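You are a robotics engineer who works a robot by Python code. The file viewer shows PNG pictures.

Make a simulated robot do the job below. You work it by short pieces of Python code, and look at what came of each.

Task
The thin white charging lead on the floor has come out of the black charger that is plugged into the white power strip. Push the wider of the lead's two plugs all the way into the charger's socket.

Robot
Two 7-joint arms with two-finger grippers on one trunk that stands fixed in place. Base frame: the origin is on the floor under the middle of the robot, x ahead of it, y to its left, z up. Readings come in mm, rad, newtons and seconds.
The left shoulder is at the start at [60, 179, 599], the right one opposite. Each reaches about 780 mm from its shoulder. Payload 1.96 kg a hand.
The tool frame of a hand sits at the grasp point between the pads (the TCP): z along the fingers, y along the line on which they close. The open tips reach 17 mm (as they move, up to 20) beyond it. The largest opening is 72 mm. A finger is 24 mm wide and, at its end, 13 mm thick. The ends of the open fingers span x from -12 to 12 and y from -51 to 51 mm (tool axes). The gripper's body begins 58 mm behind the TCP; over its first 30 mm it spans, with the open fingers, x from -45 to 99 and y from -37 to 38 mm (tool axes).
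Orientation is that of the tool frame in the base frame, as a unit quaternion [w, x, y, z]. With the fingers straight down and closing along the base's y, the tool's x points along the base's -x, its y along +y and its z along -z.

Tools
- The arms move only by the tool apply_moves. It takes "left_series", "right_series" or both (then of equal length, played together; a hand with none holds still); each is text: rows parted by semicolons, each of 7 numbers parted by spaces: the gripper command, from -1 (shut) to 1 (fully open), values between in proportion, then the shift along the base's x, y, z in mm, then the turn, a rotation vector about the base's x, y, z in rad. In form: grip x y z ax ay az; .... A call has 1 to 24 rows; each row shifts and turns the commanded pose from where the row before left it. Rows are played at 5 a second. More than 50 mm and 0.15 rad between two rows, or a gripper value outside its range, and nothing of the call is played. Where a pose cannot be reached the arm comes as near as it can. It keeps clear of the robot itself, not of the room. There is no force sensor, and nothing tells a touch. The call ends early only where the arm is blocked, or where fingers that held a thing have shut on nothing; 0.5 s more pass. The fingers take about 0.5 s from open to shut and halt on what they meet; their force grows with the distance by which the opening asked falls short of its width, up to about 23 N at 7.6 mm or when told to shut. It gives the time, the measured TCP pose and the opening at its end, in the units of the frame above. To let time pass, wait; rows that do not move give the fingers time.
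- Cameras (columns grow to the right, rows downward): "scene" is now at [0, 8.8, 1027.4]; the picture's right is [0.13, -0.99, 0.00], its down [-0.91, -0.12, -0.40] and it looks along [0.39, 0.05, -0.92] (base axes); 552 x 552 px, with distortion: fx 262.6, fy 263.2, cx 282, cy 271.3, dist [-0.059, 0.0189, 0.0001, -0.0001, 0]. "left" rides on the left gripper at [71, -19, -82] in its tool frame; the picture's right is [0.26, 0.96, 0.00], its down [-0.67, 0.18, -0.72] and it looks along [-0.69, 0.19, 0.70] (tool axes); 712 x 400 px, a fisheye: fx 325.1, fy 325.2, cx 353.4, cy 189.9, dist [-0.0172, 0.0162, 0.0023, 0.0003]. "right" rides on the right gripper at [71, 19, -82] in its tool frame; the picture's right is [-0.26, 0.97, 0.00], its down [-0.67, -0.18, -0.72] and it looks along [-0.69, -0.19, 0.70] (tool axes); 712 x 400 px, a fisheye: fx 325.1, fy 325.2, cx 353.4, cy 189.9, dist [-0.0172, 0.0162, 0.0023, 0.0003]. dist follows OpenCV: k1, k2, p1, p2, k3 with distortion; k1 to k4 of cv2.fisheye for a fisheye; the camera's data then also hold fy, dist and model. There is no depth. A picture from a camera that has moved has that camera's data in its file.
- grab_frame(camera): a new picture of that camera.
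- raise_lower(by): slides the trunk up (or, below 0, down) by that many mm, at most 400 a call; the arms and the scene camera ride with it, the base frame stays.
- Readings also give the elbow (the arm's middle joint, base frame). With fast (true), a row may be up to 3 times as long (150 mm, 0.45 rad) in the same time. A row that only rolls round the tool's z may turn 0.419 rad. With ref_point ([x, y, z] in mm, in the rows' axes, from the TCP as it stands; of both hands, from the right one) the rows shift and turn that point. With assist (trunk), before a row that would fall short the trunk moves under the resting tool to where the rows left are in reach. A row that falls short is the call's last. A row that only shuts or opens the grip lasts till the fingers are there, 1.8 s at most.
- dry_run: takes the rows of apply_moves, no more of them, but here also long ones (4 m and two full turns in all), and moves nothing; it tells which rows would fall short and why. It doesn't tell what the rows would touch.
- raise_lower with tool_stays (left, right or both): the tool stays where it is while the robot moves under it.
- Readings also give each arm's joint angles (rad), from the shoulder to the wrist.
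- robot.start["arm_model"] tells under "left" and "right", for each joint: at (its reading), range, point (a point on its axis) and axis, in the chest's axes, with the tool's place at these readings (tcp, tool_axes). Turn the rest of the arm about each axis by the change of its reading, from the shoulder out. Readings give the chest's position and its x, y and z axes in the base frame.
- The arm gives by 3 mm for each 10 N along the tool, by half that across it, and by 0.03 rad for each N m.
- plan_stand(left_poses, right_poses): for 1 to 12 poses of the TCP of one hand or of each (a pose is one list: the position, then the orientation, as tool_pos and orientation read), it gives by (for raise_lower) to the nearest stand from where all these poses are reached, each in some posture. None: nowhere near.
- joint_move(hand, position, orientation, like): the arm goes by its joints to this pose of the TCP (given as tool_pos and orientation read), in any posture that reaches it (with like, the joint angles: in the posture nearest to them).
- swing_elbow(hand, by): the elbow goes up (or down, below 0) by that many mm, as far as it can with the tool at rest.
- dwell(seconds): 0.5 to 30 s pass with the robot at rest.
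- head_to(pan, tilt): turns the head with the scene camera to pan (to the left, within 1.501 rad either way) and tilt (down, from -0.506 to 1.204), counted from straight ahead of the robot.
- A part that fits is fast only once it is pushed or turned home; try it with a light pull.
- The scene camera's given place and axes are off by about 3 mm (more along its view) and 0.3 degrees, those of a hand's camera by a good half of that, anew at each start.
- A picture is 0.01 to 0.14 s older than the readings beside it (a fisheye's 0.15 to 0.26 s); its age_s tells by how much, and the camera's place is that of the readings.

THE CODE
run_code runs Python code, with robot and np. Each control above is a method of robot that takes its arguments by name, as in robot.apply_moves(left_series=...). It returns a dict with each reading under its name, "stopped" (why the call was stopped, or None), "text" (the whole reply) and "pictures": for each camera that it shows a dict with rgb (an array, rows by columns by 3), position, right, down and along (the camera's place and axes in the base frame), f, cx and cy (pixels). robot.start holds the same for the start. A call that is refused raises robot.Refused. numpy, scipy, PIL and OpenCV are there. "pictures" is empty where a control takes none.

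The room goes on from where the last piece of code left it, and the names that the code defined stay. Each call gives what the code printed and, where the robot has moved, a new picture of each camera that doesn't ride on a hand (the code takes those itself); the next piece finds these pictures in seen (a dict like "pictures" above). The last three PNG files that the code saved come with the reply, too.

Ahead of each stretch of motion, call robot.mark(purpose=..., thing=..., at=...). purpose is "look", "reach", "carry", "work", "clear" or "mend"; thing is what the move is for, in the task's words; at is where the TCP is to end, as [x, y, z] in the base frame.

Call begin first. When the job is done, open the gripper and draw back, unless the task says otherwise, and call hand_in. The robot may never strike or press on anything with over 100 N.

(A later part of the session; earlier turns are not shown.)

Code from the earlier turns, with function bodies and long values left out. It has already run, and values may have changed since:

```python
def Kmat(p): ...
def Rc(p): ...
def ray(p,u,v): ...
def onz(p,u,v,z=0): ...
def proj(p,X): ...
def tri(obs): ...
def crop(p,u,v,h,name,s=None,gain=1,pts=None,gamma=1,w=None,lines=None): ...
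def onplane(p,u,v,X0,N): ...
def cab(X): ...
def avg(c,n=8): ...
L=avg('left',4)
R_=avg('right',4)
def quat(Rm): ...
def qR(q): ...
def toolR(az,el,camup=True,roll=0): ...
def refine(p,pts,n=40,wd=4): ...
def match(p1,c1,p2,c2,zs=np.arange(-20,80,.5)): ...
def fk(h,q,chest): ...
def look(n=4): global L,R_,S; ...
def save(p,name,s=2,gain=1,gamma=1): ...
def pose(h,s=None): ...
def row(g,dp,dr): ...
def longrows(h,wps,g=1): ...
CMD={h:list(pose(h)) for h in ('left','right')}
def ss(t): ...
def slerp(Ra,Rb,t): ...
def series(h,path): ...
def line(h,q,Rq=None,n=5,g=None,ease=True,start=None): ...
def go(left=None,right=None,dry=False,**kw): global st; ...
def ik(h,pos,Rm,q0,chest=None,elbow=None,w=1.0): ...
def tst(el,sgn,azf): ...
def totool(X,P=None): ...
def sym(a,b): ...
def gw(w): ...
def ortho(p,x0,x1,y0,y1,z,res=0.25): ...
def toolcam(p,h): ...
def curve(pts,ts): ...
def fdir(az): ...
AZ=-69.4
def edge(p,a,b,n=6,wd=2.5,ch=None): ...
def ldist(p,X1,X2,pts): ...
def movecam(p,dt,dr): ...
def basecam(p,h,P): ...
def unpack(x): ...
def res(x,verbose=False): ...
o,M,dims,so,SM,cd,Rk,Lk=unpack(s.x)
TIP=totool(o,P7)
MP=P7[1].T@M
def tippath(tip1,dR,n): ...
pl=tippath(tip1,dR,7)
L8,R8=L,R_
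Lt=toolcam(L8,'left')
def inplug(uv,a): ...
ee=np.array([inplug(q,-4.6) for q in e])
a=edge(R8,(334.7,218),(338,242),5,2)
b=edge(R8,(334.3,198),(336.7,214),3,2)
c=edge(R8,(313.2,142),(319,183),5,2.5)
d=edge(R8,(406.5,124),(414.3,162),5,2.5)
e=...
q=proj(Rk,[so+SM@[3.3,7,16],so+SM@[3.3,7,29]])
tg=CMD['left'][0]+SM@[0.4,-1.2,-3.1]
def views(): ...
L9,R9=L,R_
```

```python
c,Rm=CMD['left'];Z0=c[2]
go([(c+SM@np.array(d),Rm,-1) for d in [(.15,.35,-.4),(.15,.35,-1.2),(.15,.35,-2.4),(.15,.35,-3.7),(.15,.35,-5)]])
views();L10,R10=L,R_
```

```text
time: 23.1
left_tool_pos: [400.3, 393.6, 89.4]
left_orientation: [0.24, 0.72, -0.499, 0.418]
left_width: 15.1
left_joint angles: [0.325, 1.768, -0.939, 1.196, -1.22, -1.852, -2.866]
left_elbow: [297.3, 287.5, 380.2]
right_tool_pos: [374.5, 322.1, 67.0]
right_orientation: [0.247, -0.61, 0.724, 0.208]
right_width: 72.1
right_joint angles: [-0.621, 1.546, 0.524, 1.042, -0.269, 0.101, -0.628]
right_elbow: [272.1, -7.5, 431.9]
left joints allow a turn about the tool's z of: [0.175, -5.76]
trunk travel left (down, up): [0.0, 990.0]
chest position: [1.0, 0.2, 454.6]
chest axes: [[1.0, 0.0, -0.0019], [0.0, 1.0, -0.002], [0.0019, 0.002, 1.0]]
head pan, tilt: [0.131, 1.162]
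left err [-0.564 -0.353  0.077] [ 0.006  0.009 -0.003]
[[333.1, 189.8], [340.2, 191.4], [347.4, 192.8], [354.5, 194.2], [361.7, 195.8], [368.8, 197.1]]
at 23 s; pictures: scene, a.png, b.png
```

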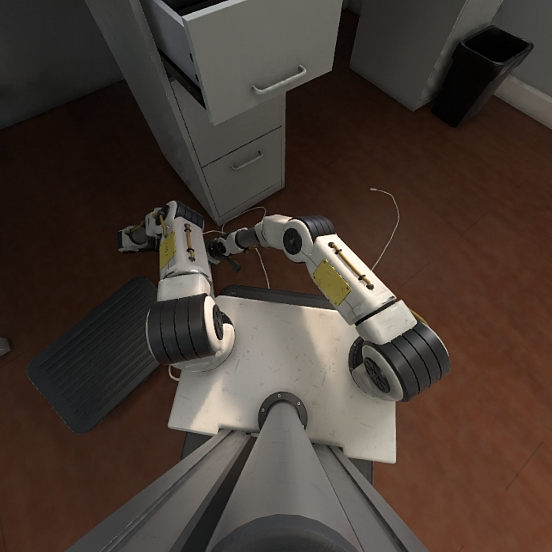

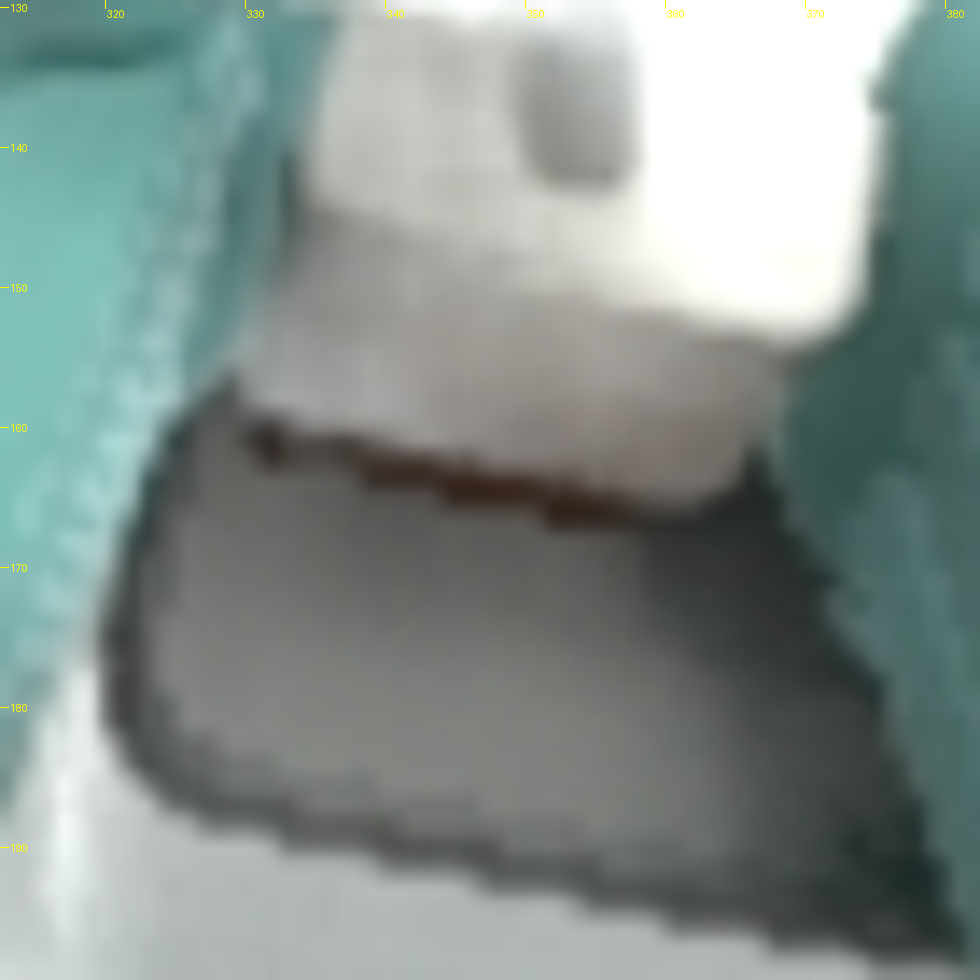

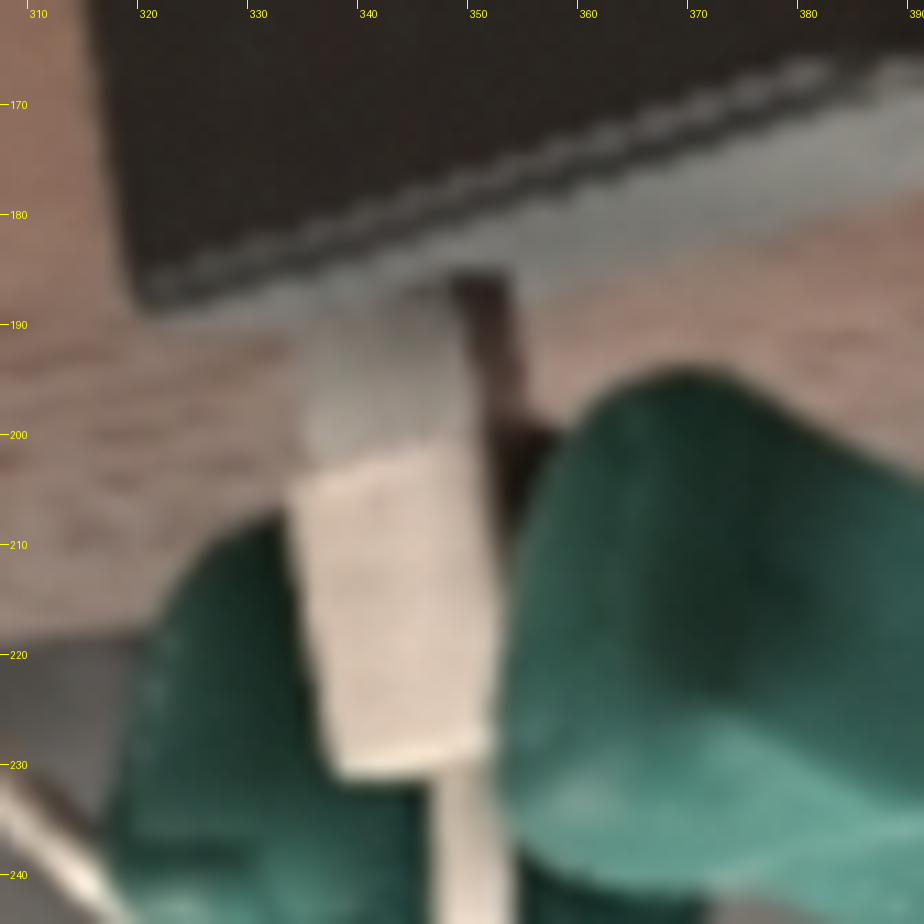

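```python
c,Rm=CMD['left']
go(line('left',c-[0,0,9],n=6,ease=False))
views();L11,R11=L,R_
```

```text
time: 24.6
left_tool_pos: [401.4, 394.1, 81.9]
left_orientation: [0.242, 0.72, -0.497, 0.42]
left_width: 15.1
left_joint angles: [0.342, 1.789, -0.934, 1.157, -1.215, -1.843, -2.857]
left_elbow: [295.1, 290.1, 376.4]
right_tool_pos: [374.5, 322.0, 67.2]
right_orientation: [0.247, -0.61, 0.724, 0.208]
right_width: 72.1
right_joint angles: [-0.621, 1.546, 0.525, 1.04, -0.269, 0.101, -0.63]
right_elbow: [272.1, -7.5, 431.9]
left joints allow a turn about the tool's z of: [0.175, -5.76]
trunk travel left (down, up): [0.0, 990.0]
chest position: [0.7, 0.0, 454.8]
chest axes: [[1.0, 0.0, -0.0013], [0.0, 1.0, -0.0014], [0.0013, 0.0014, 1.0]]
head pan, tilt: [0.131, 1.162]
left err [0.536 0.147 1.577] [-0.001  0.009 -0.001]
[[332.9, 190.6], [340.1, 191.9], [347.1, 194.1], [354.1, 196.5], [361.5, 196.6], [368.6, 198.2]]
at 25 s; pictures: scene, a.png, b.png
```

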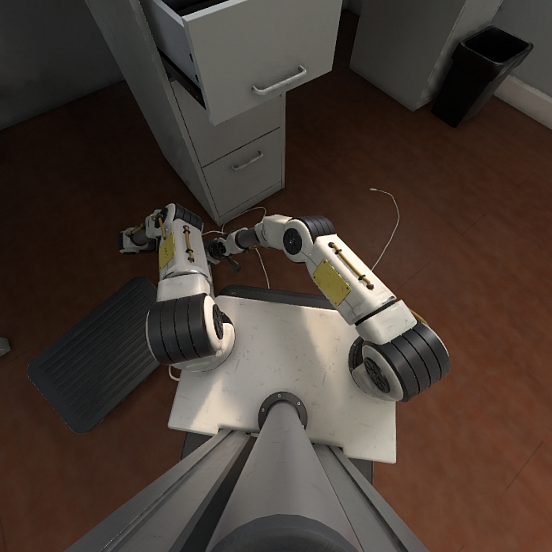

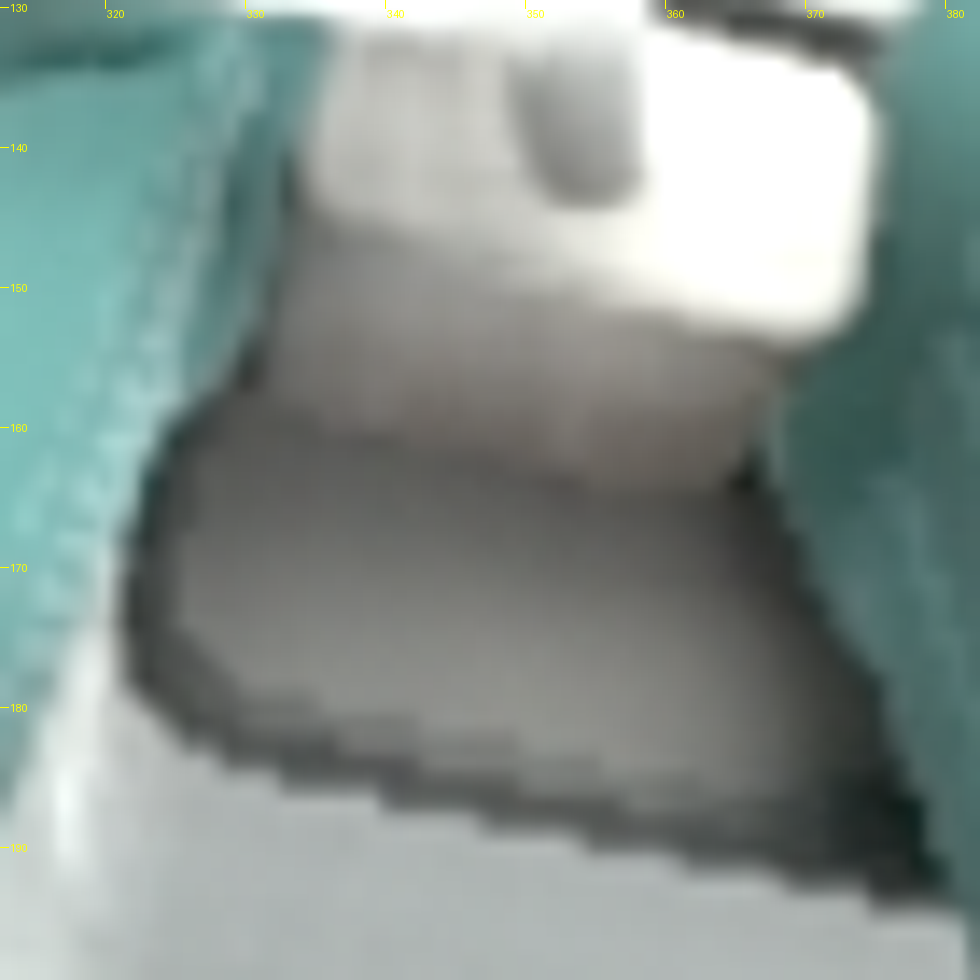

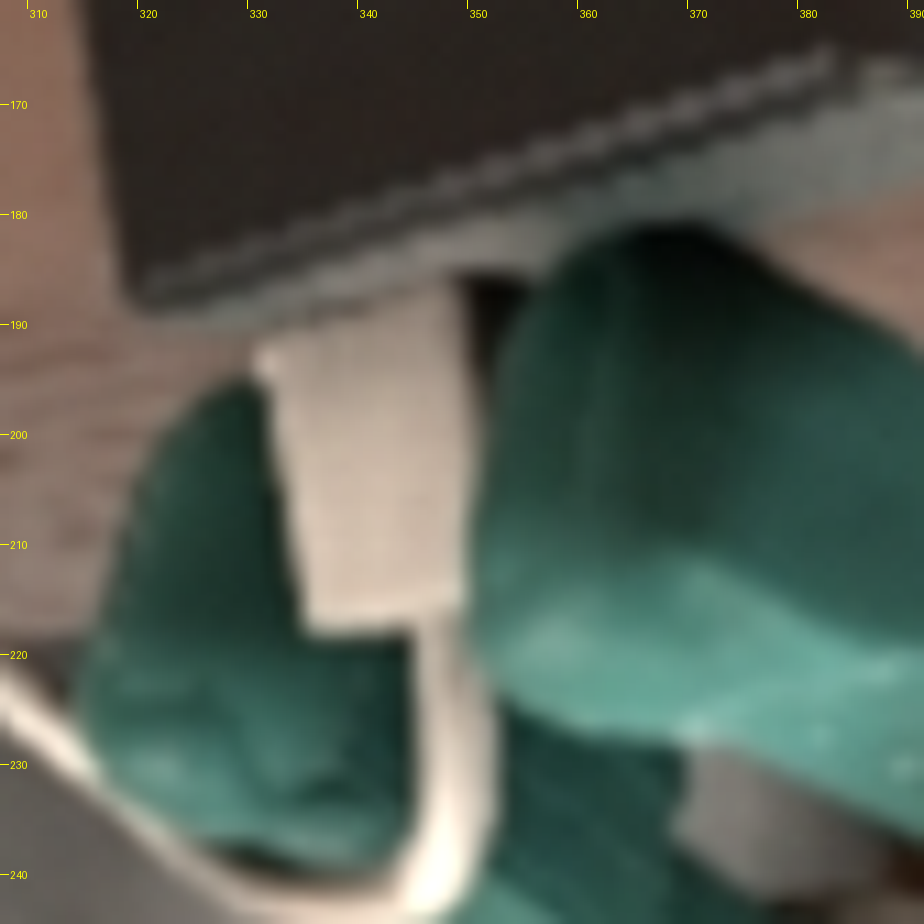

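```python
def gap(p,vt):
    top=edge(p,(337,vt+.2),(343,vt-.2),1,3)[0];ch=edge(p,(318,127.7),(370,101.7),6,3).mean(0);cl=edge(p,(313.2,142),(319,183),5,2.5).mean(0)
    print('plug top',top,'charger',ch,cl)
gap(R11,218)
print(proj(Rk,[so+SM@[3.2,7,0],so+SM@[3.2,-7,0],so+SM@[3.1,2,16.05]]))
c,Rm=CMD['left']
go(line('left',c-[0,0,3],n=3,ease=False))
look(8);L12,R12=L,R_;gap(R12,217.5)
crop(L,348,165,35,'a.png',gain=1.8,gamma=.7)
crop(R_,348,198,26,'b.png',gain=2.6,gamma=1)
```

```text
plug top [339.994 217.909] charger [343.074 112.849] [315.054 162.648]
[[332.211 190.844]
 [349.581 185.54 ]
 [342.892 217.063]]
time: 25.4
left_tool_pos: [401.4, 394.2, 81.7]
left_orientation: [0.243, 0.718, -0.497, 0.423]
left_width: 15.1
left_joint angles: [0.349, 1.794, -0.932, 1.148, -1.213, -1.845, -2.859]
left_elbow: [293.0, 292.7, 377.8]
right_tool_pos: [374.4, 322.1, 67.2]
right_orientation: [0.249, -0.609, 0.724, 0.209]
right_width: 72.1
right_joint angles: [-0.621, 1.548, 0.525, 1.038, -0.269, 0.103, -0.63]
right_elbow: [269.5, -6.0, 429.3]
left joints allow a turn about the tool's z of: [0.175, -5.76]
trunk travel left (down, up): [0.0, 990.0]
chest position: [0.5, -0.3, 454.7]
chest axes: [[1.0, -0.0001, -0.0007], [0.0001, 1.0, -0.0008], [0.0007, 0.0008, 1.0]]
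head pan, tilt: [0.131, 1.162]
left err [0.536 0.247 4.377] [-0.006  0.004 -0.002]
plug top [339.992 217.377] charger [342.95  112.601] [315.131 162.637]
at 25 s; pictures: scene, a.png, b.png
```

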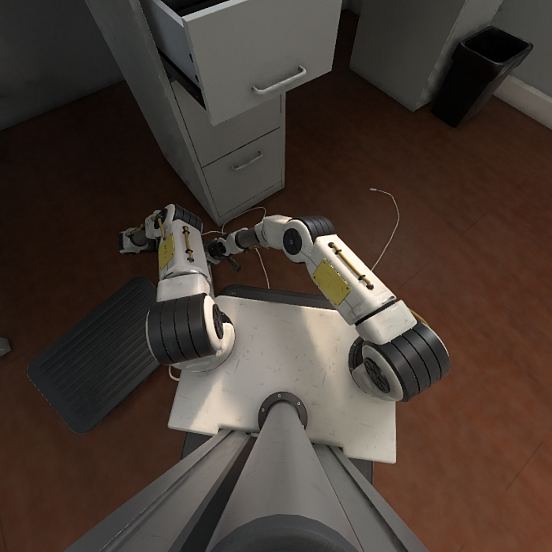

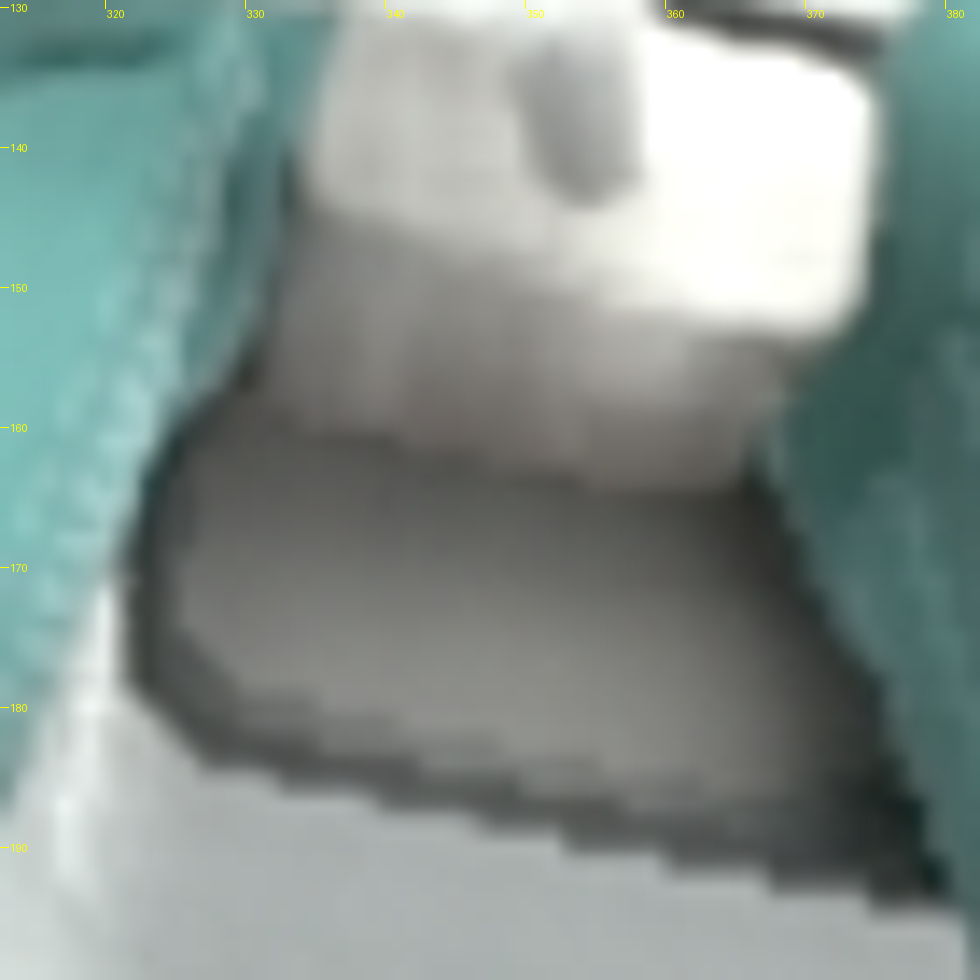

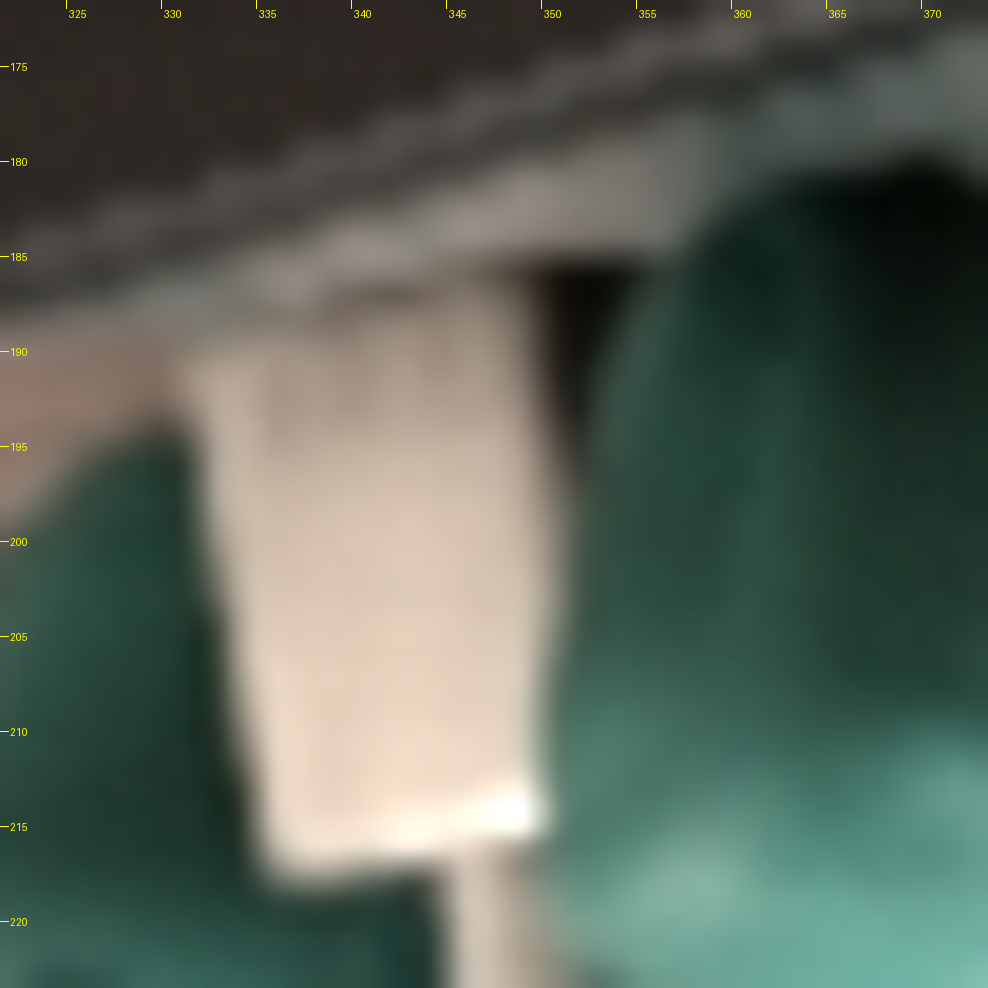

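```python
c,Rm=CMD['left']
tg=np.array([c[0],c[1],Z0-10.6])
robot.mark(purpose='work',thing="light pull on the plug in the charger's socket",at=tg.round().tolist())
go(line('left',tg,n=4))
look(8);L13,R13=L,R_;gap(R13,218.5)
crop(L,348,165,35,'a.png',gain=1.8,gamma=.7)
crop(R_,348,198,26,'b.png',gain=2.6,gamma=1)
for p in (R9,R11,R12,R13): print(edge(p,(290,72),(380,8),6,4).mean(0),edge(p,(585,200),(680,148),6,4).mean(0),edge(p,(10,222),(115,209),6,2).mean(0))
```

```text
time: 26.4
left_tool_pos: [401.4, 394.2, 81.8]
left_orientation: [0.241, 0.719, -0.497, 0.422]
left_width: 15.1
left_joint angles: [0.342, 1.787, -0.932, 1.164, -1.215, -1.843, -2.862]
left_elbow: [295.1, 290.2, 378.1]
right_tool_pos: [374.5, 322.1, 66.9]
right_orientation: [0.247, -0.609, 0.724, 0.209]
right_width: 72.1
right_joint angles: [-0.621, 1.545, 0.524, 1.042, -0.269, 0.101, -0.628]
right_elbow: [272.3, -7.2, 433.3]
left joints allow a turn about the tool's z of: [0.175, -5.76]
trunk travel left (down, up): [0.0, 990.0]
chest position: [1.0, 0.3, 454.3]
chest axes: [[1.0, 0.0, -0.0019], [0.0, 1.0, -0.0021], [0.0019, 0.0021, 1.0]]
head pan, tilt: [0.131, 1.162]
left err [ 0.536  0.247 -1.923] [-0.002  0.004  0.   ]
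plug top [340.013 218.69 ] charger [343.259 113.218] [315.12  162.639]
[333.29   37.595] [633.136 175.163] [ 62.518 215.648]
[333.494  37.883] [633.099 175.095] [ 62.501 215.505]
[333.414  37.769] [632.935 174.794] [ 62.437 214.995]
[333.047  37.254] [633.265 175.397] [ 62.553 215.927]
at 26 s; pictures: scene, a.png, b.png
```

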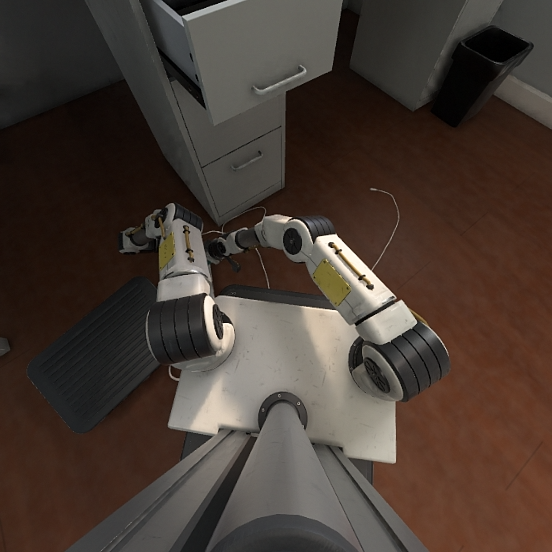

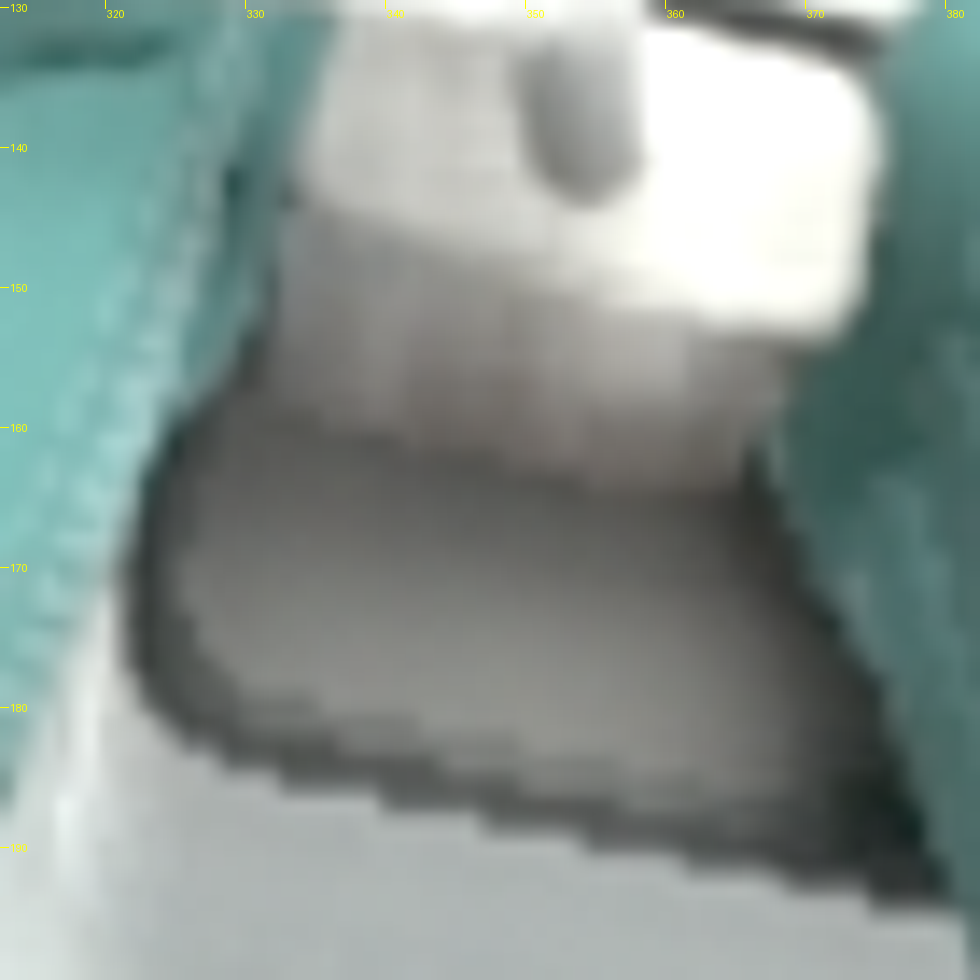

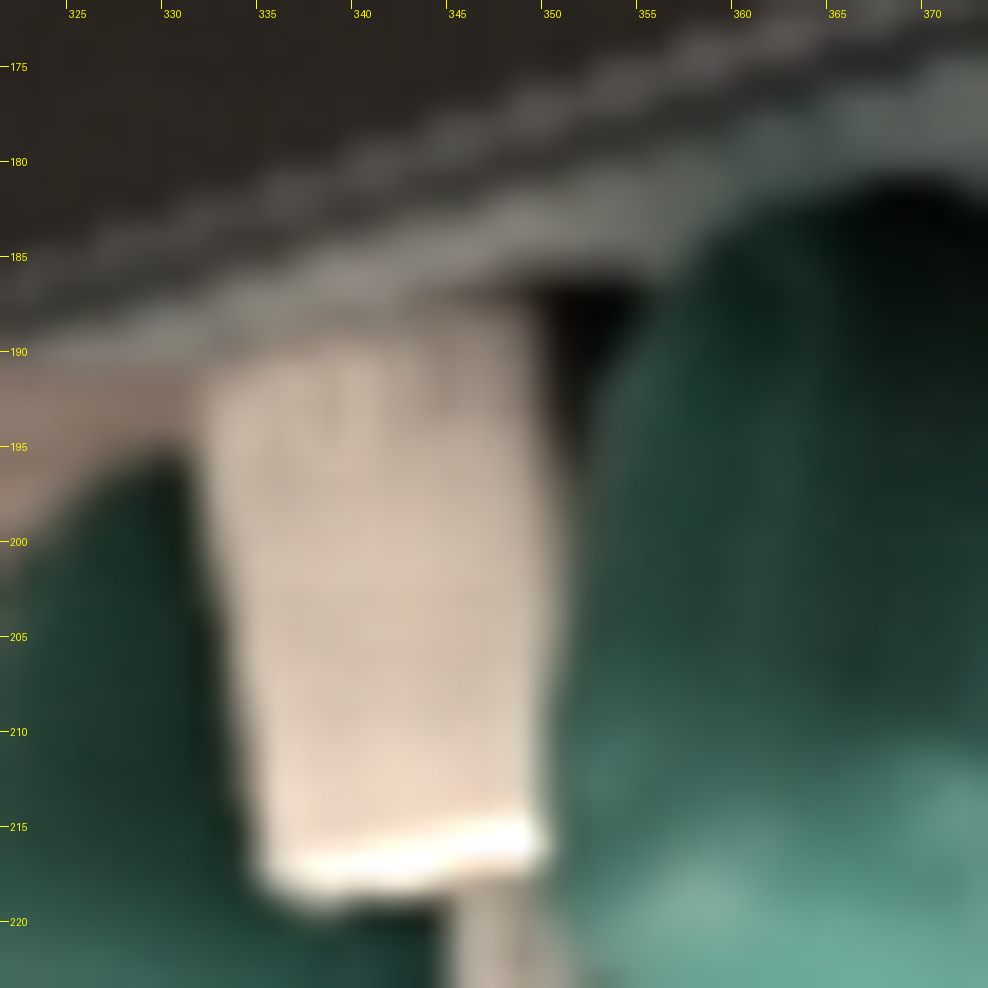

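```python
c,Rm=CMD['left']
up=np.array([c[0],c[1],Z0-12.1+3.2])
robot.mark(purpose='work',thing="wider plug all the way into the charger's socket",at=(up-[0,0,1]).round().tolist())
go([(c,Rm,gw(19.5)),(up,Rm,gw(19.5)),(up,Rm,gw(19.5)),(up,Rm,-1)])
look(8);R14=R_;gap(R14,218.3)
go(line('left',up-[0,0,4.5],n=4,ease=False))
look(8);L15,R15=L,R_;gap(R15,217)
crop(L,348,165,35,'a.png',gain=1.8,gamma=.7)
crop(R14,348,198,26,'b.png',gain=2.6,gamma=1)
crop(R15,348,198,26,'c.png',gain=2.6,gamma=1)
```

```text
time: 28.3
left_tool_pos: [401.2, 394.2, 86.1]
left_orientation: [0.241, 0.72, -0.496, 0.422]
left_width: 15.1
left_joint angles: [0.339, 1.78, -0.934, 1.173, -1.216, -1.848, -2.862]
left_elbow: [295.5, 291.8, 378.2]
right_tool_pos: [374.5, 322.1, 67.1]
right_orientation: [0.248, -0.609, 0.724, 0.209]
right_width: 72.1
right_joint angles: [-0.621, 1.546, 0.524, 1.042, -0.269, 0.101, -0.628]
right_elbow: [272.3, -7.2, 433.3]
left joints allow a turn about the tool's z of: [0.175, -5.76]
trunk travel left (down, up): [0.0, 990.0]
chest position: [1.0, 0.2, 454.6]
chest axes: [[1.0, 0.0, -0.0019], [0.0, 1.0, -0.002], [0.0019, 0.002, 1.0]]
head pan, tilt: [0.131, 1.162]
left err [0.336 0.247 0.677] [-0.002  0.005  0.003]
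plug top [339.961 217.722] charger [343.093 112.887] [315.523 162.582]
time: 29.2
left_tool_pos: [401.4, 394.4, 85.9]
left_orientation: [0.244, 0.719, -0.495, 0.422]
left_width: 15.1
left_joint angles: [0.346, 1.785, -0.934, 1.159, -1.216, -1.85, -2.855]
left_elbow: [294.7, 292.2, 374.9]
right_tool_pos: [374.4, 322.1, 67.3]
right_orientation: [0.249, -0.609, 0.724, 0.209]
right_width: 72.1
right_joint angles: [-0.621, 1.548, 0.525, 1.038, -0.269, 0.101, -0.63]
right_elbow: [270.7, -6.0, 429.8]
left joints allow a turn about the tool's z of: [0.175, -5.76]
trunk travel left (down, up): [0.0, 990.0]
chest position: [0.5, -0.2, 454.8]
chest axes: [[1.0, 0.0, -0.0009], [0.0, 1.0, -0.001], [0.0009, 0.001, 1.0]]
head pan, tilt: [0.131, 1.162]
left err [0.536 0.447 4.977] [-0.008  0.008  0.   ]
plug top [339.999 216.983] charger [342.918 112.535] [315.121 162.639]
at 29 s; pictures: scene, a.png, b.png, c.png
```

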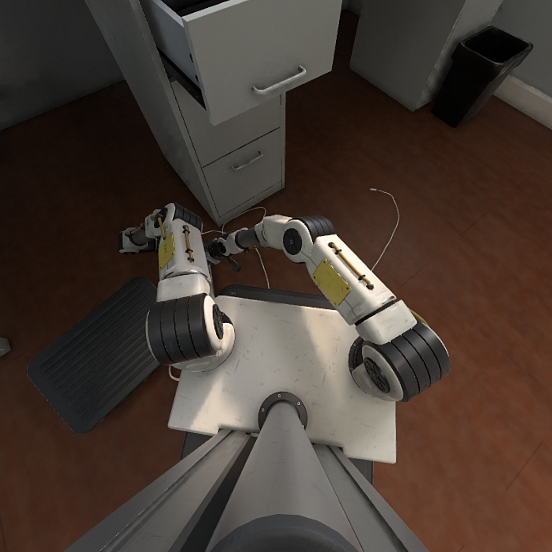

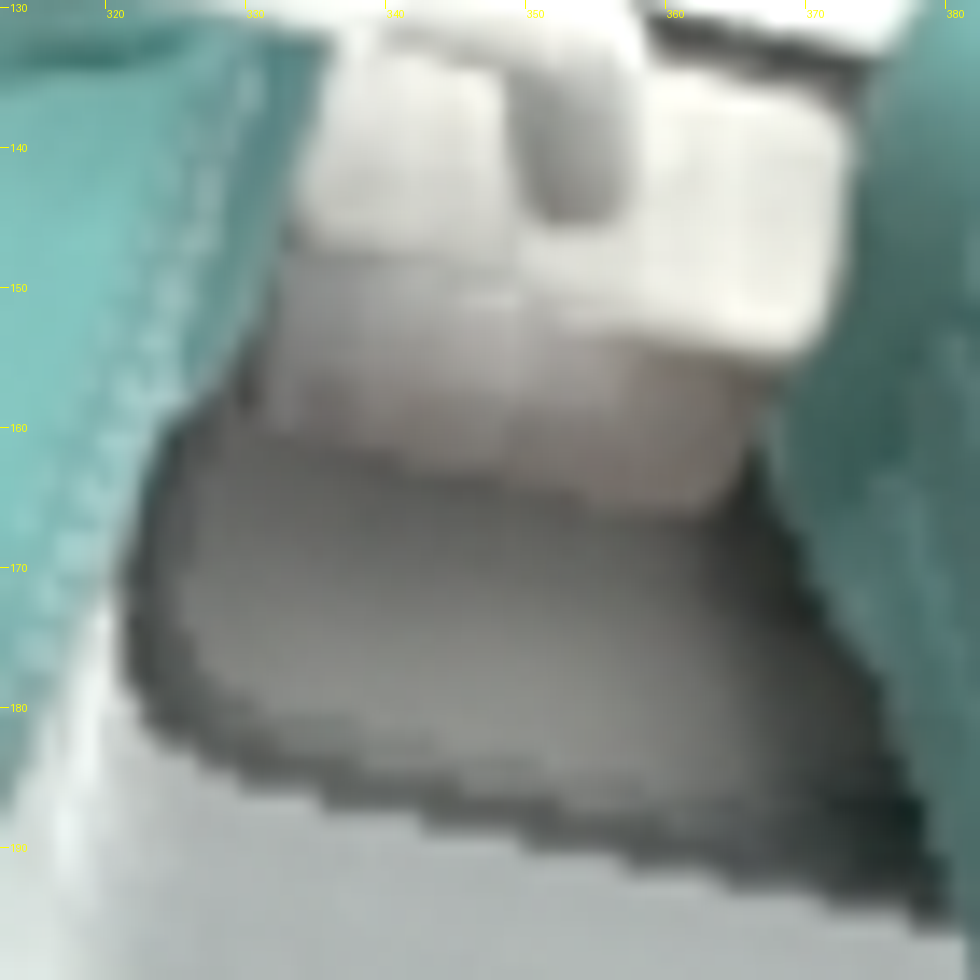

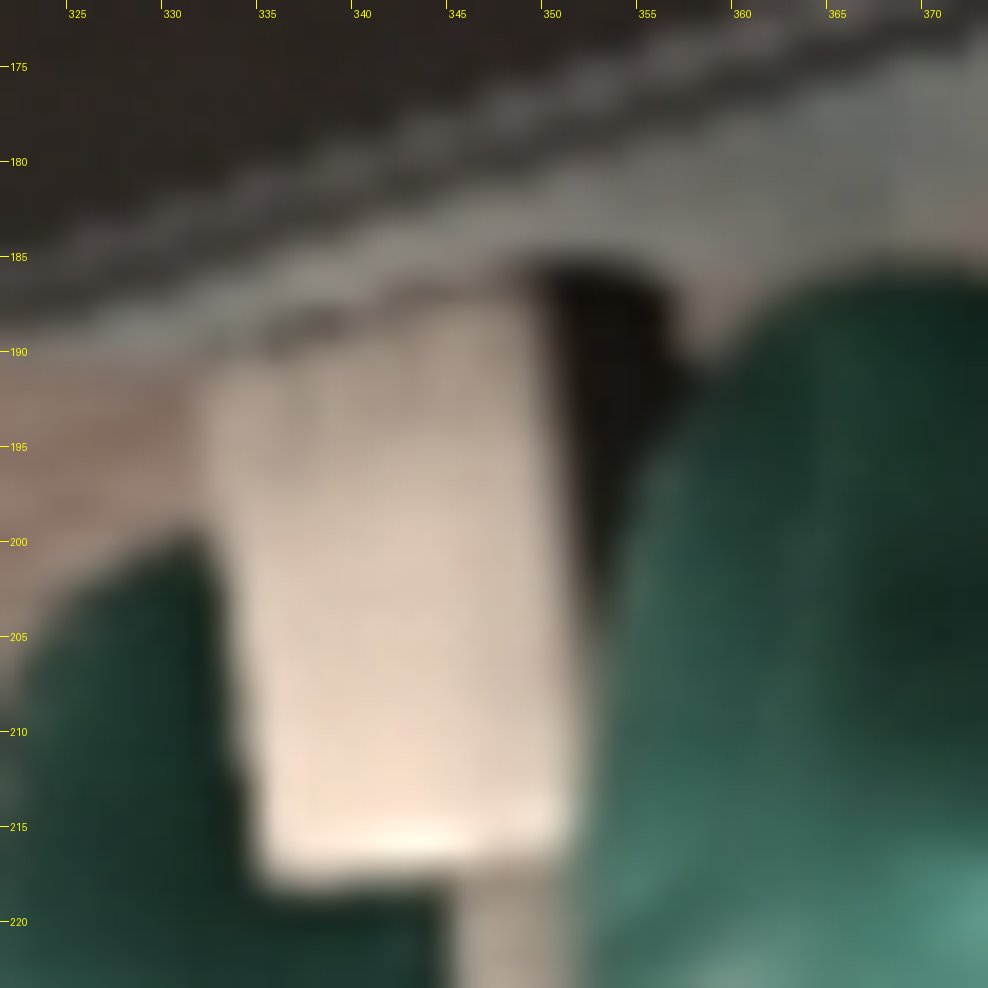

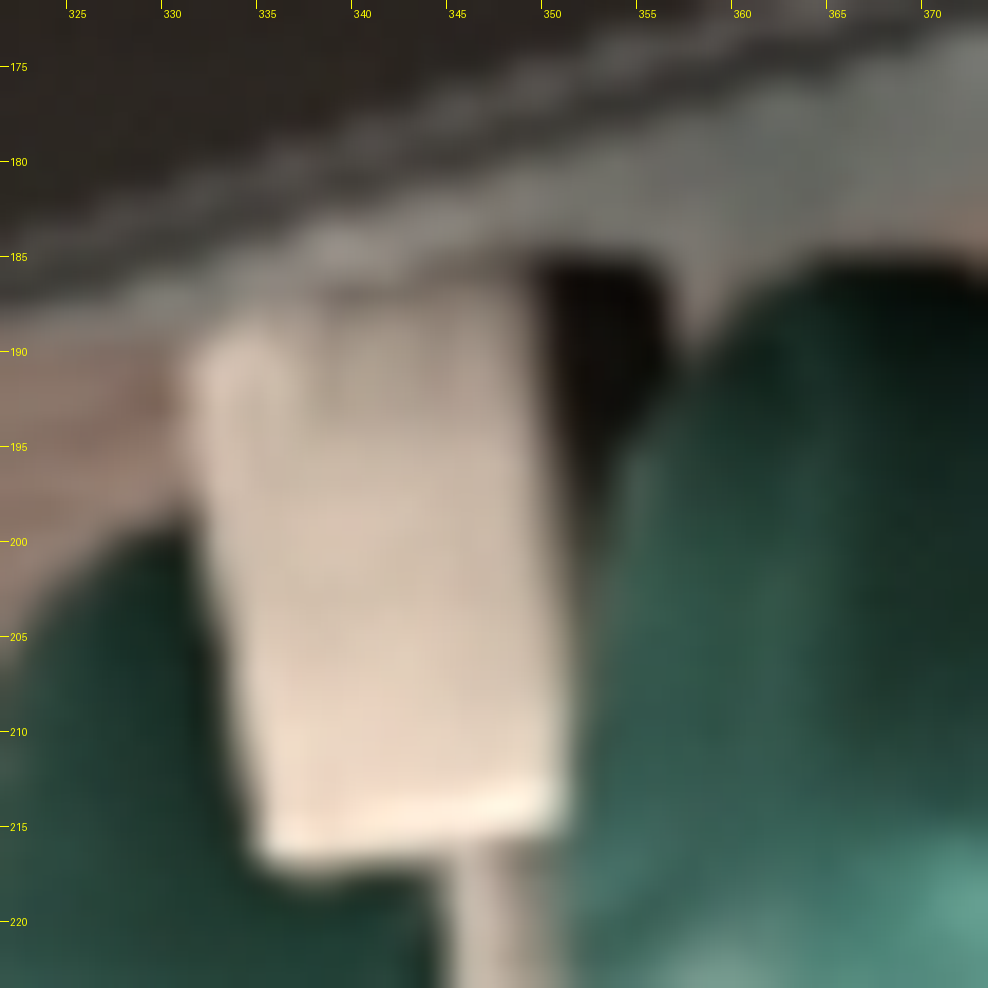

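```python
c,Rm=CMD['left'];b=-fdir(AZ)
u0=up+[0,0,-.3]
g=gw(26)
pl=[(u0,Rm,-1),(u0,Rm,g)]+[(u0+b*s_+np.array([x_,0,z_]),Rm,gg) for s_,x_,z_,gg in [(3,0,0,g),(9,0,0,g),(17,0,1,g),(26,0,4,g),(34,2,12,g),(40,5,25,.3),(44,8,42,1),(46,10,57,1),(47,11,66,1),(47,11,70,1)]]
cr,Rr=CMD['right']
pr=[(cr,Rr,1)]*4+line('right',cr-45*fdir(75)+[0,0,45],n=8)
go(pl,pr,dry=True)
robot.mark(purpose='clear',thing='wider plug and charger',at=pl[-1][0].round().tolist())
go(pl,pr)
look(8);L16,R16=L,R_
save(L,'a.png');save(R_,'b.png',gain=1.4)
q=proj(R_,so+[0,0,5])[0];crop(R_,q[0],q[1],40,'c.png',gain=2.2)
```

```text
left_series 12 17.4790074088891 0.0
right_series 12 11.682790762484792 0.0
every row is in reach
time: 32.3
left_tool_pos: [394.9, 437.8, 154.3]
left_orientation: [0.241, 0.719, -0.496, 0.422]
left_width: 71.7
left_joint angles: [0.511, 1.515, -0.782, 1.196, -1.564, -1.812, -2.848]
left_elbow: [286.9, 331.5, 447.1]
right_tool_pos: [363.6, 278.5, 112.4]
right_orientation: [0.25, -0.608, 0.724, 0.208]
right_width: 72.1
right_joint angles: [-0.504, 1.292, 0.499, 1.443, -0.253, -0.028, -0.607]
right_elbow: [287.2, -36.0, 499.3]
left joints allow a turn about the tool's z of: [0.175, -5.76]
right joints allow a turn about the tool's z of: [5.934, -4.189]
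trunk travel left (down, up): [0.0, 990.0]
chest position: [0.9, 0.2, 454.6]
chest axes: [[1.0, 0.0, -0.0019], [0.0, 1.0, -0.002], [0.0019, 0.002, 1.0]]
head pan, tilt: [0.131, 1.162]
left err [-0.428 -0.148 -0.823] [-0.003  0.005  0.002]
right err [1.483 0.843 1.305] [-0.001 -0.003 -0.   ]
at 32 s; pictures: scene, a.png, b.png, c.png
```

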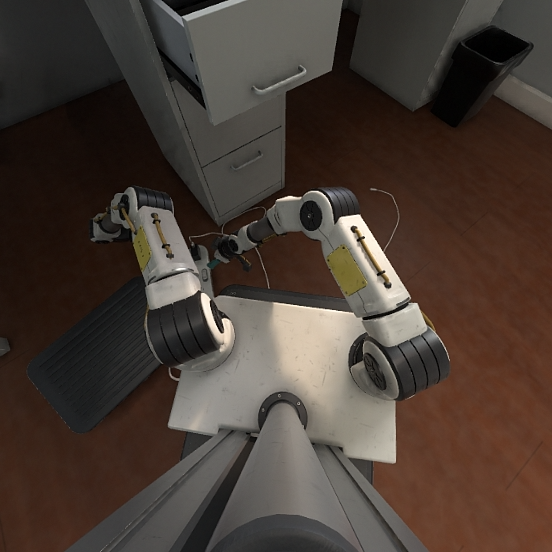

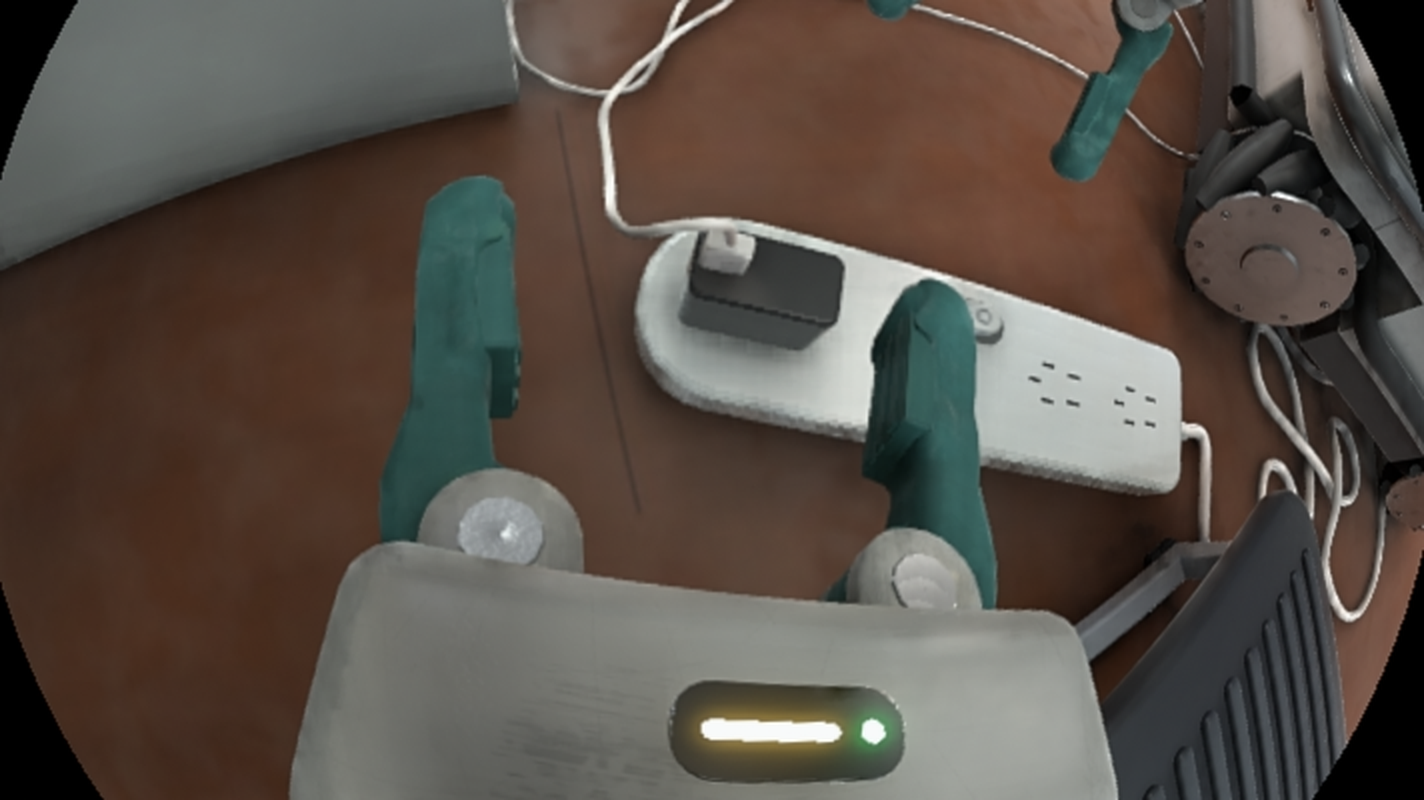

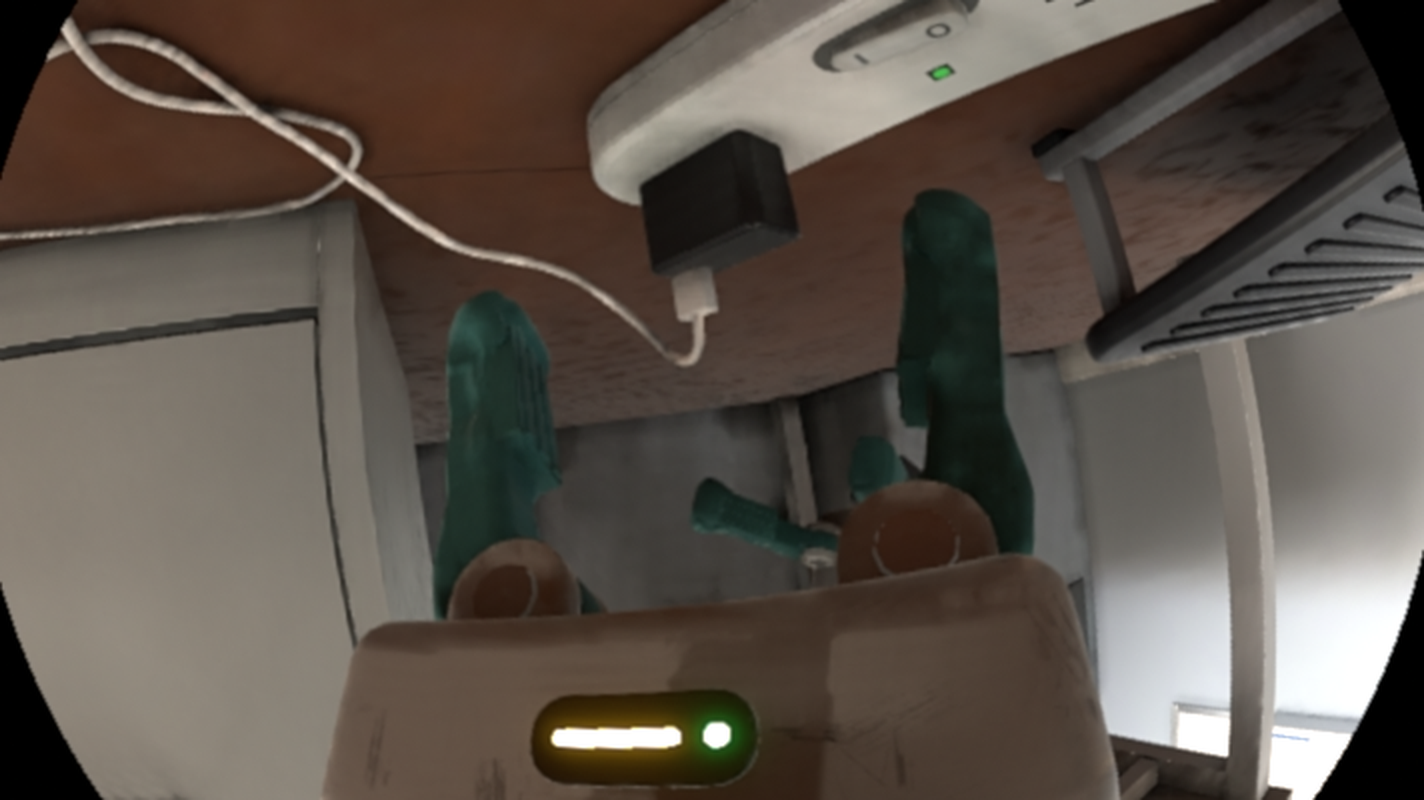

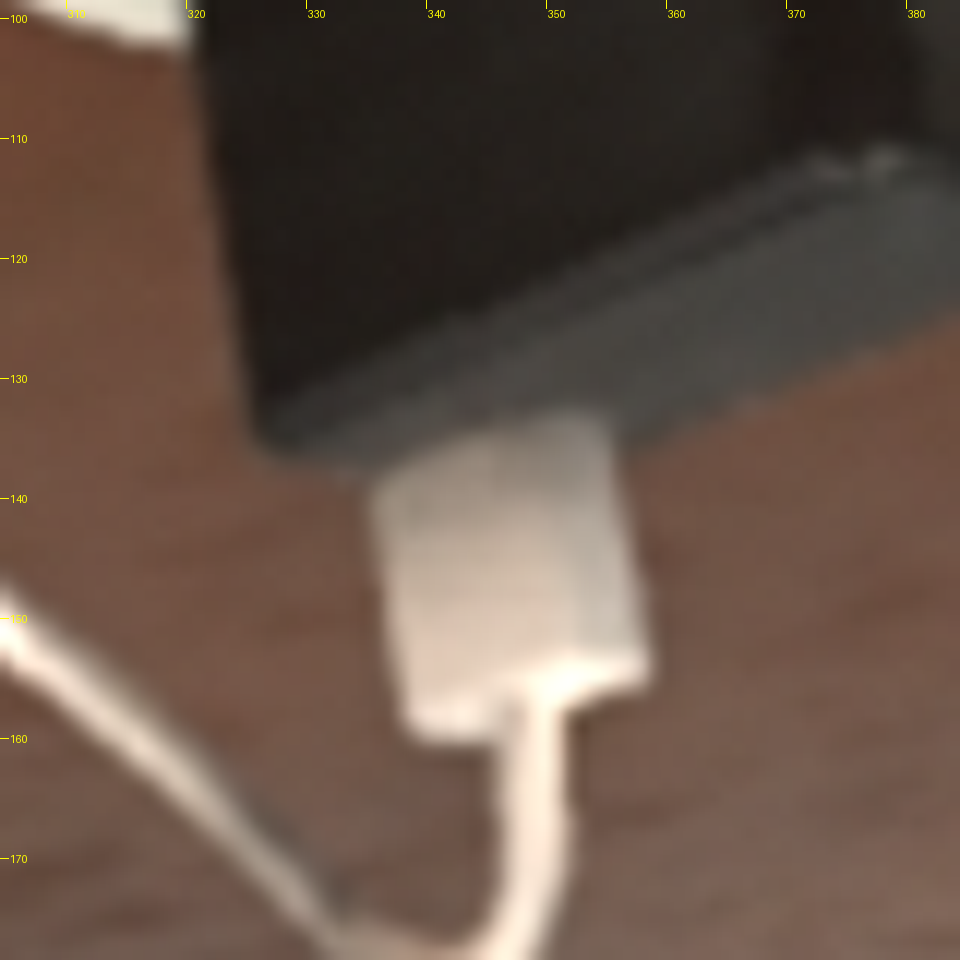

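Request:
hand_in()

```text
Handed in.
```

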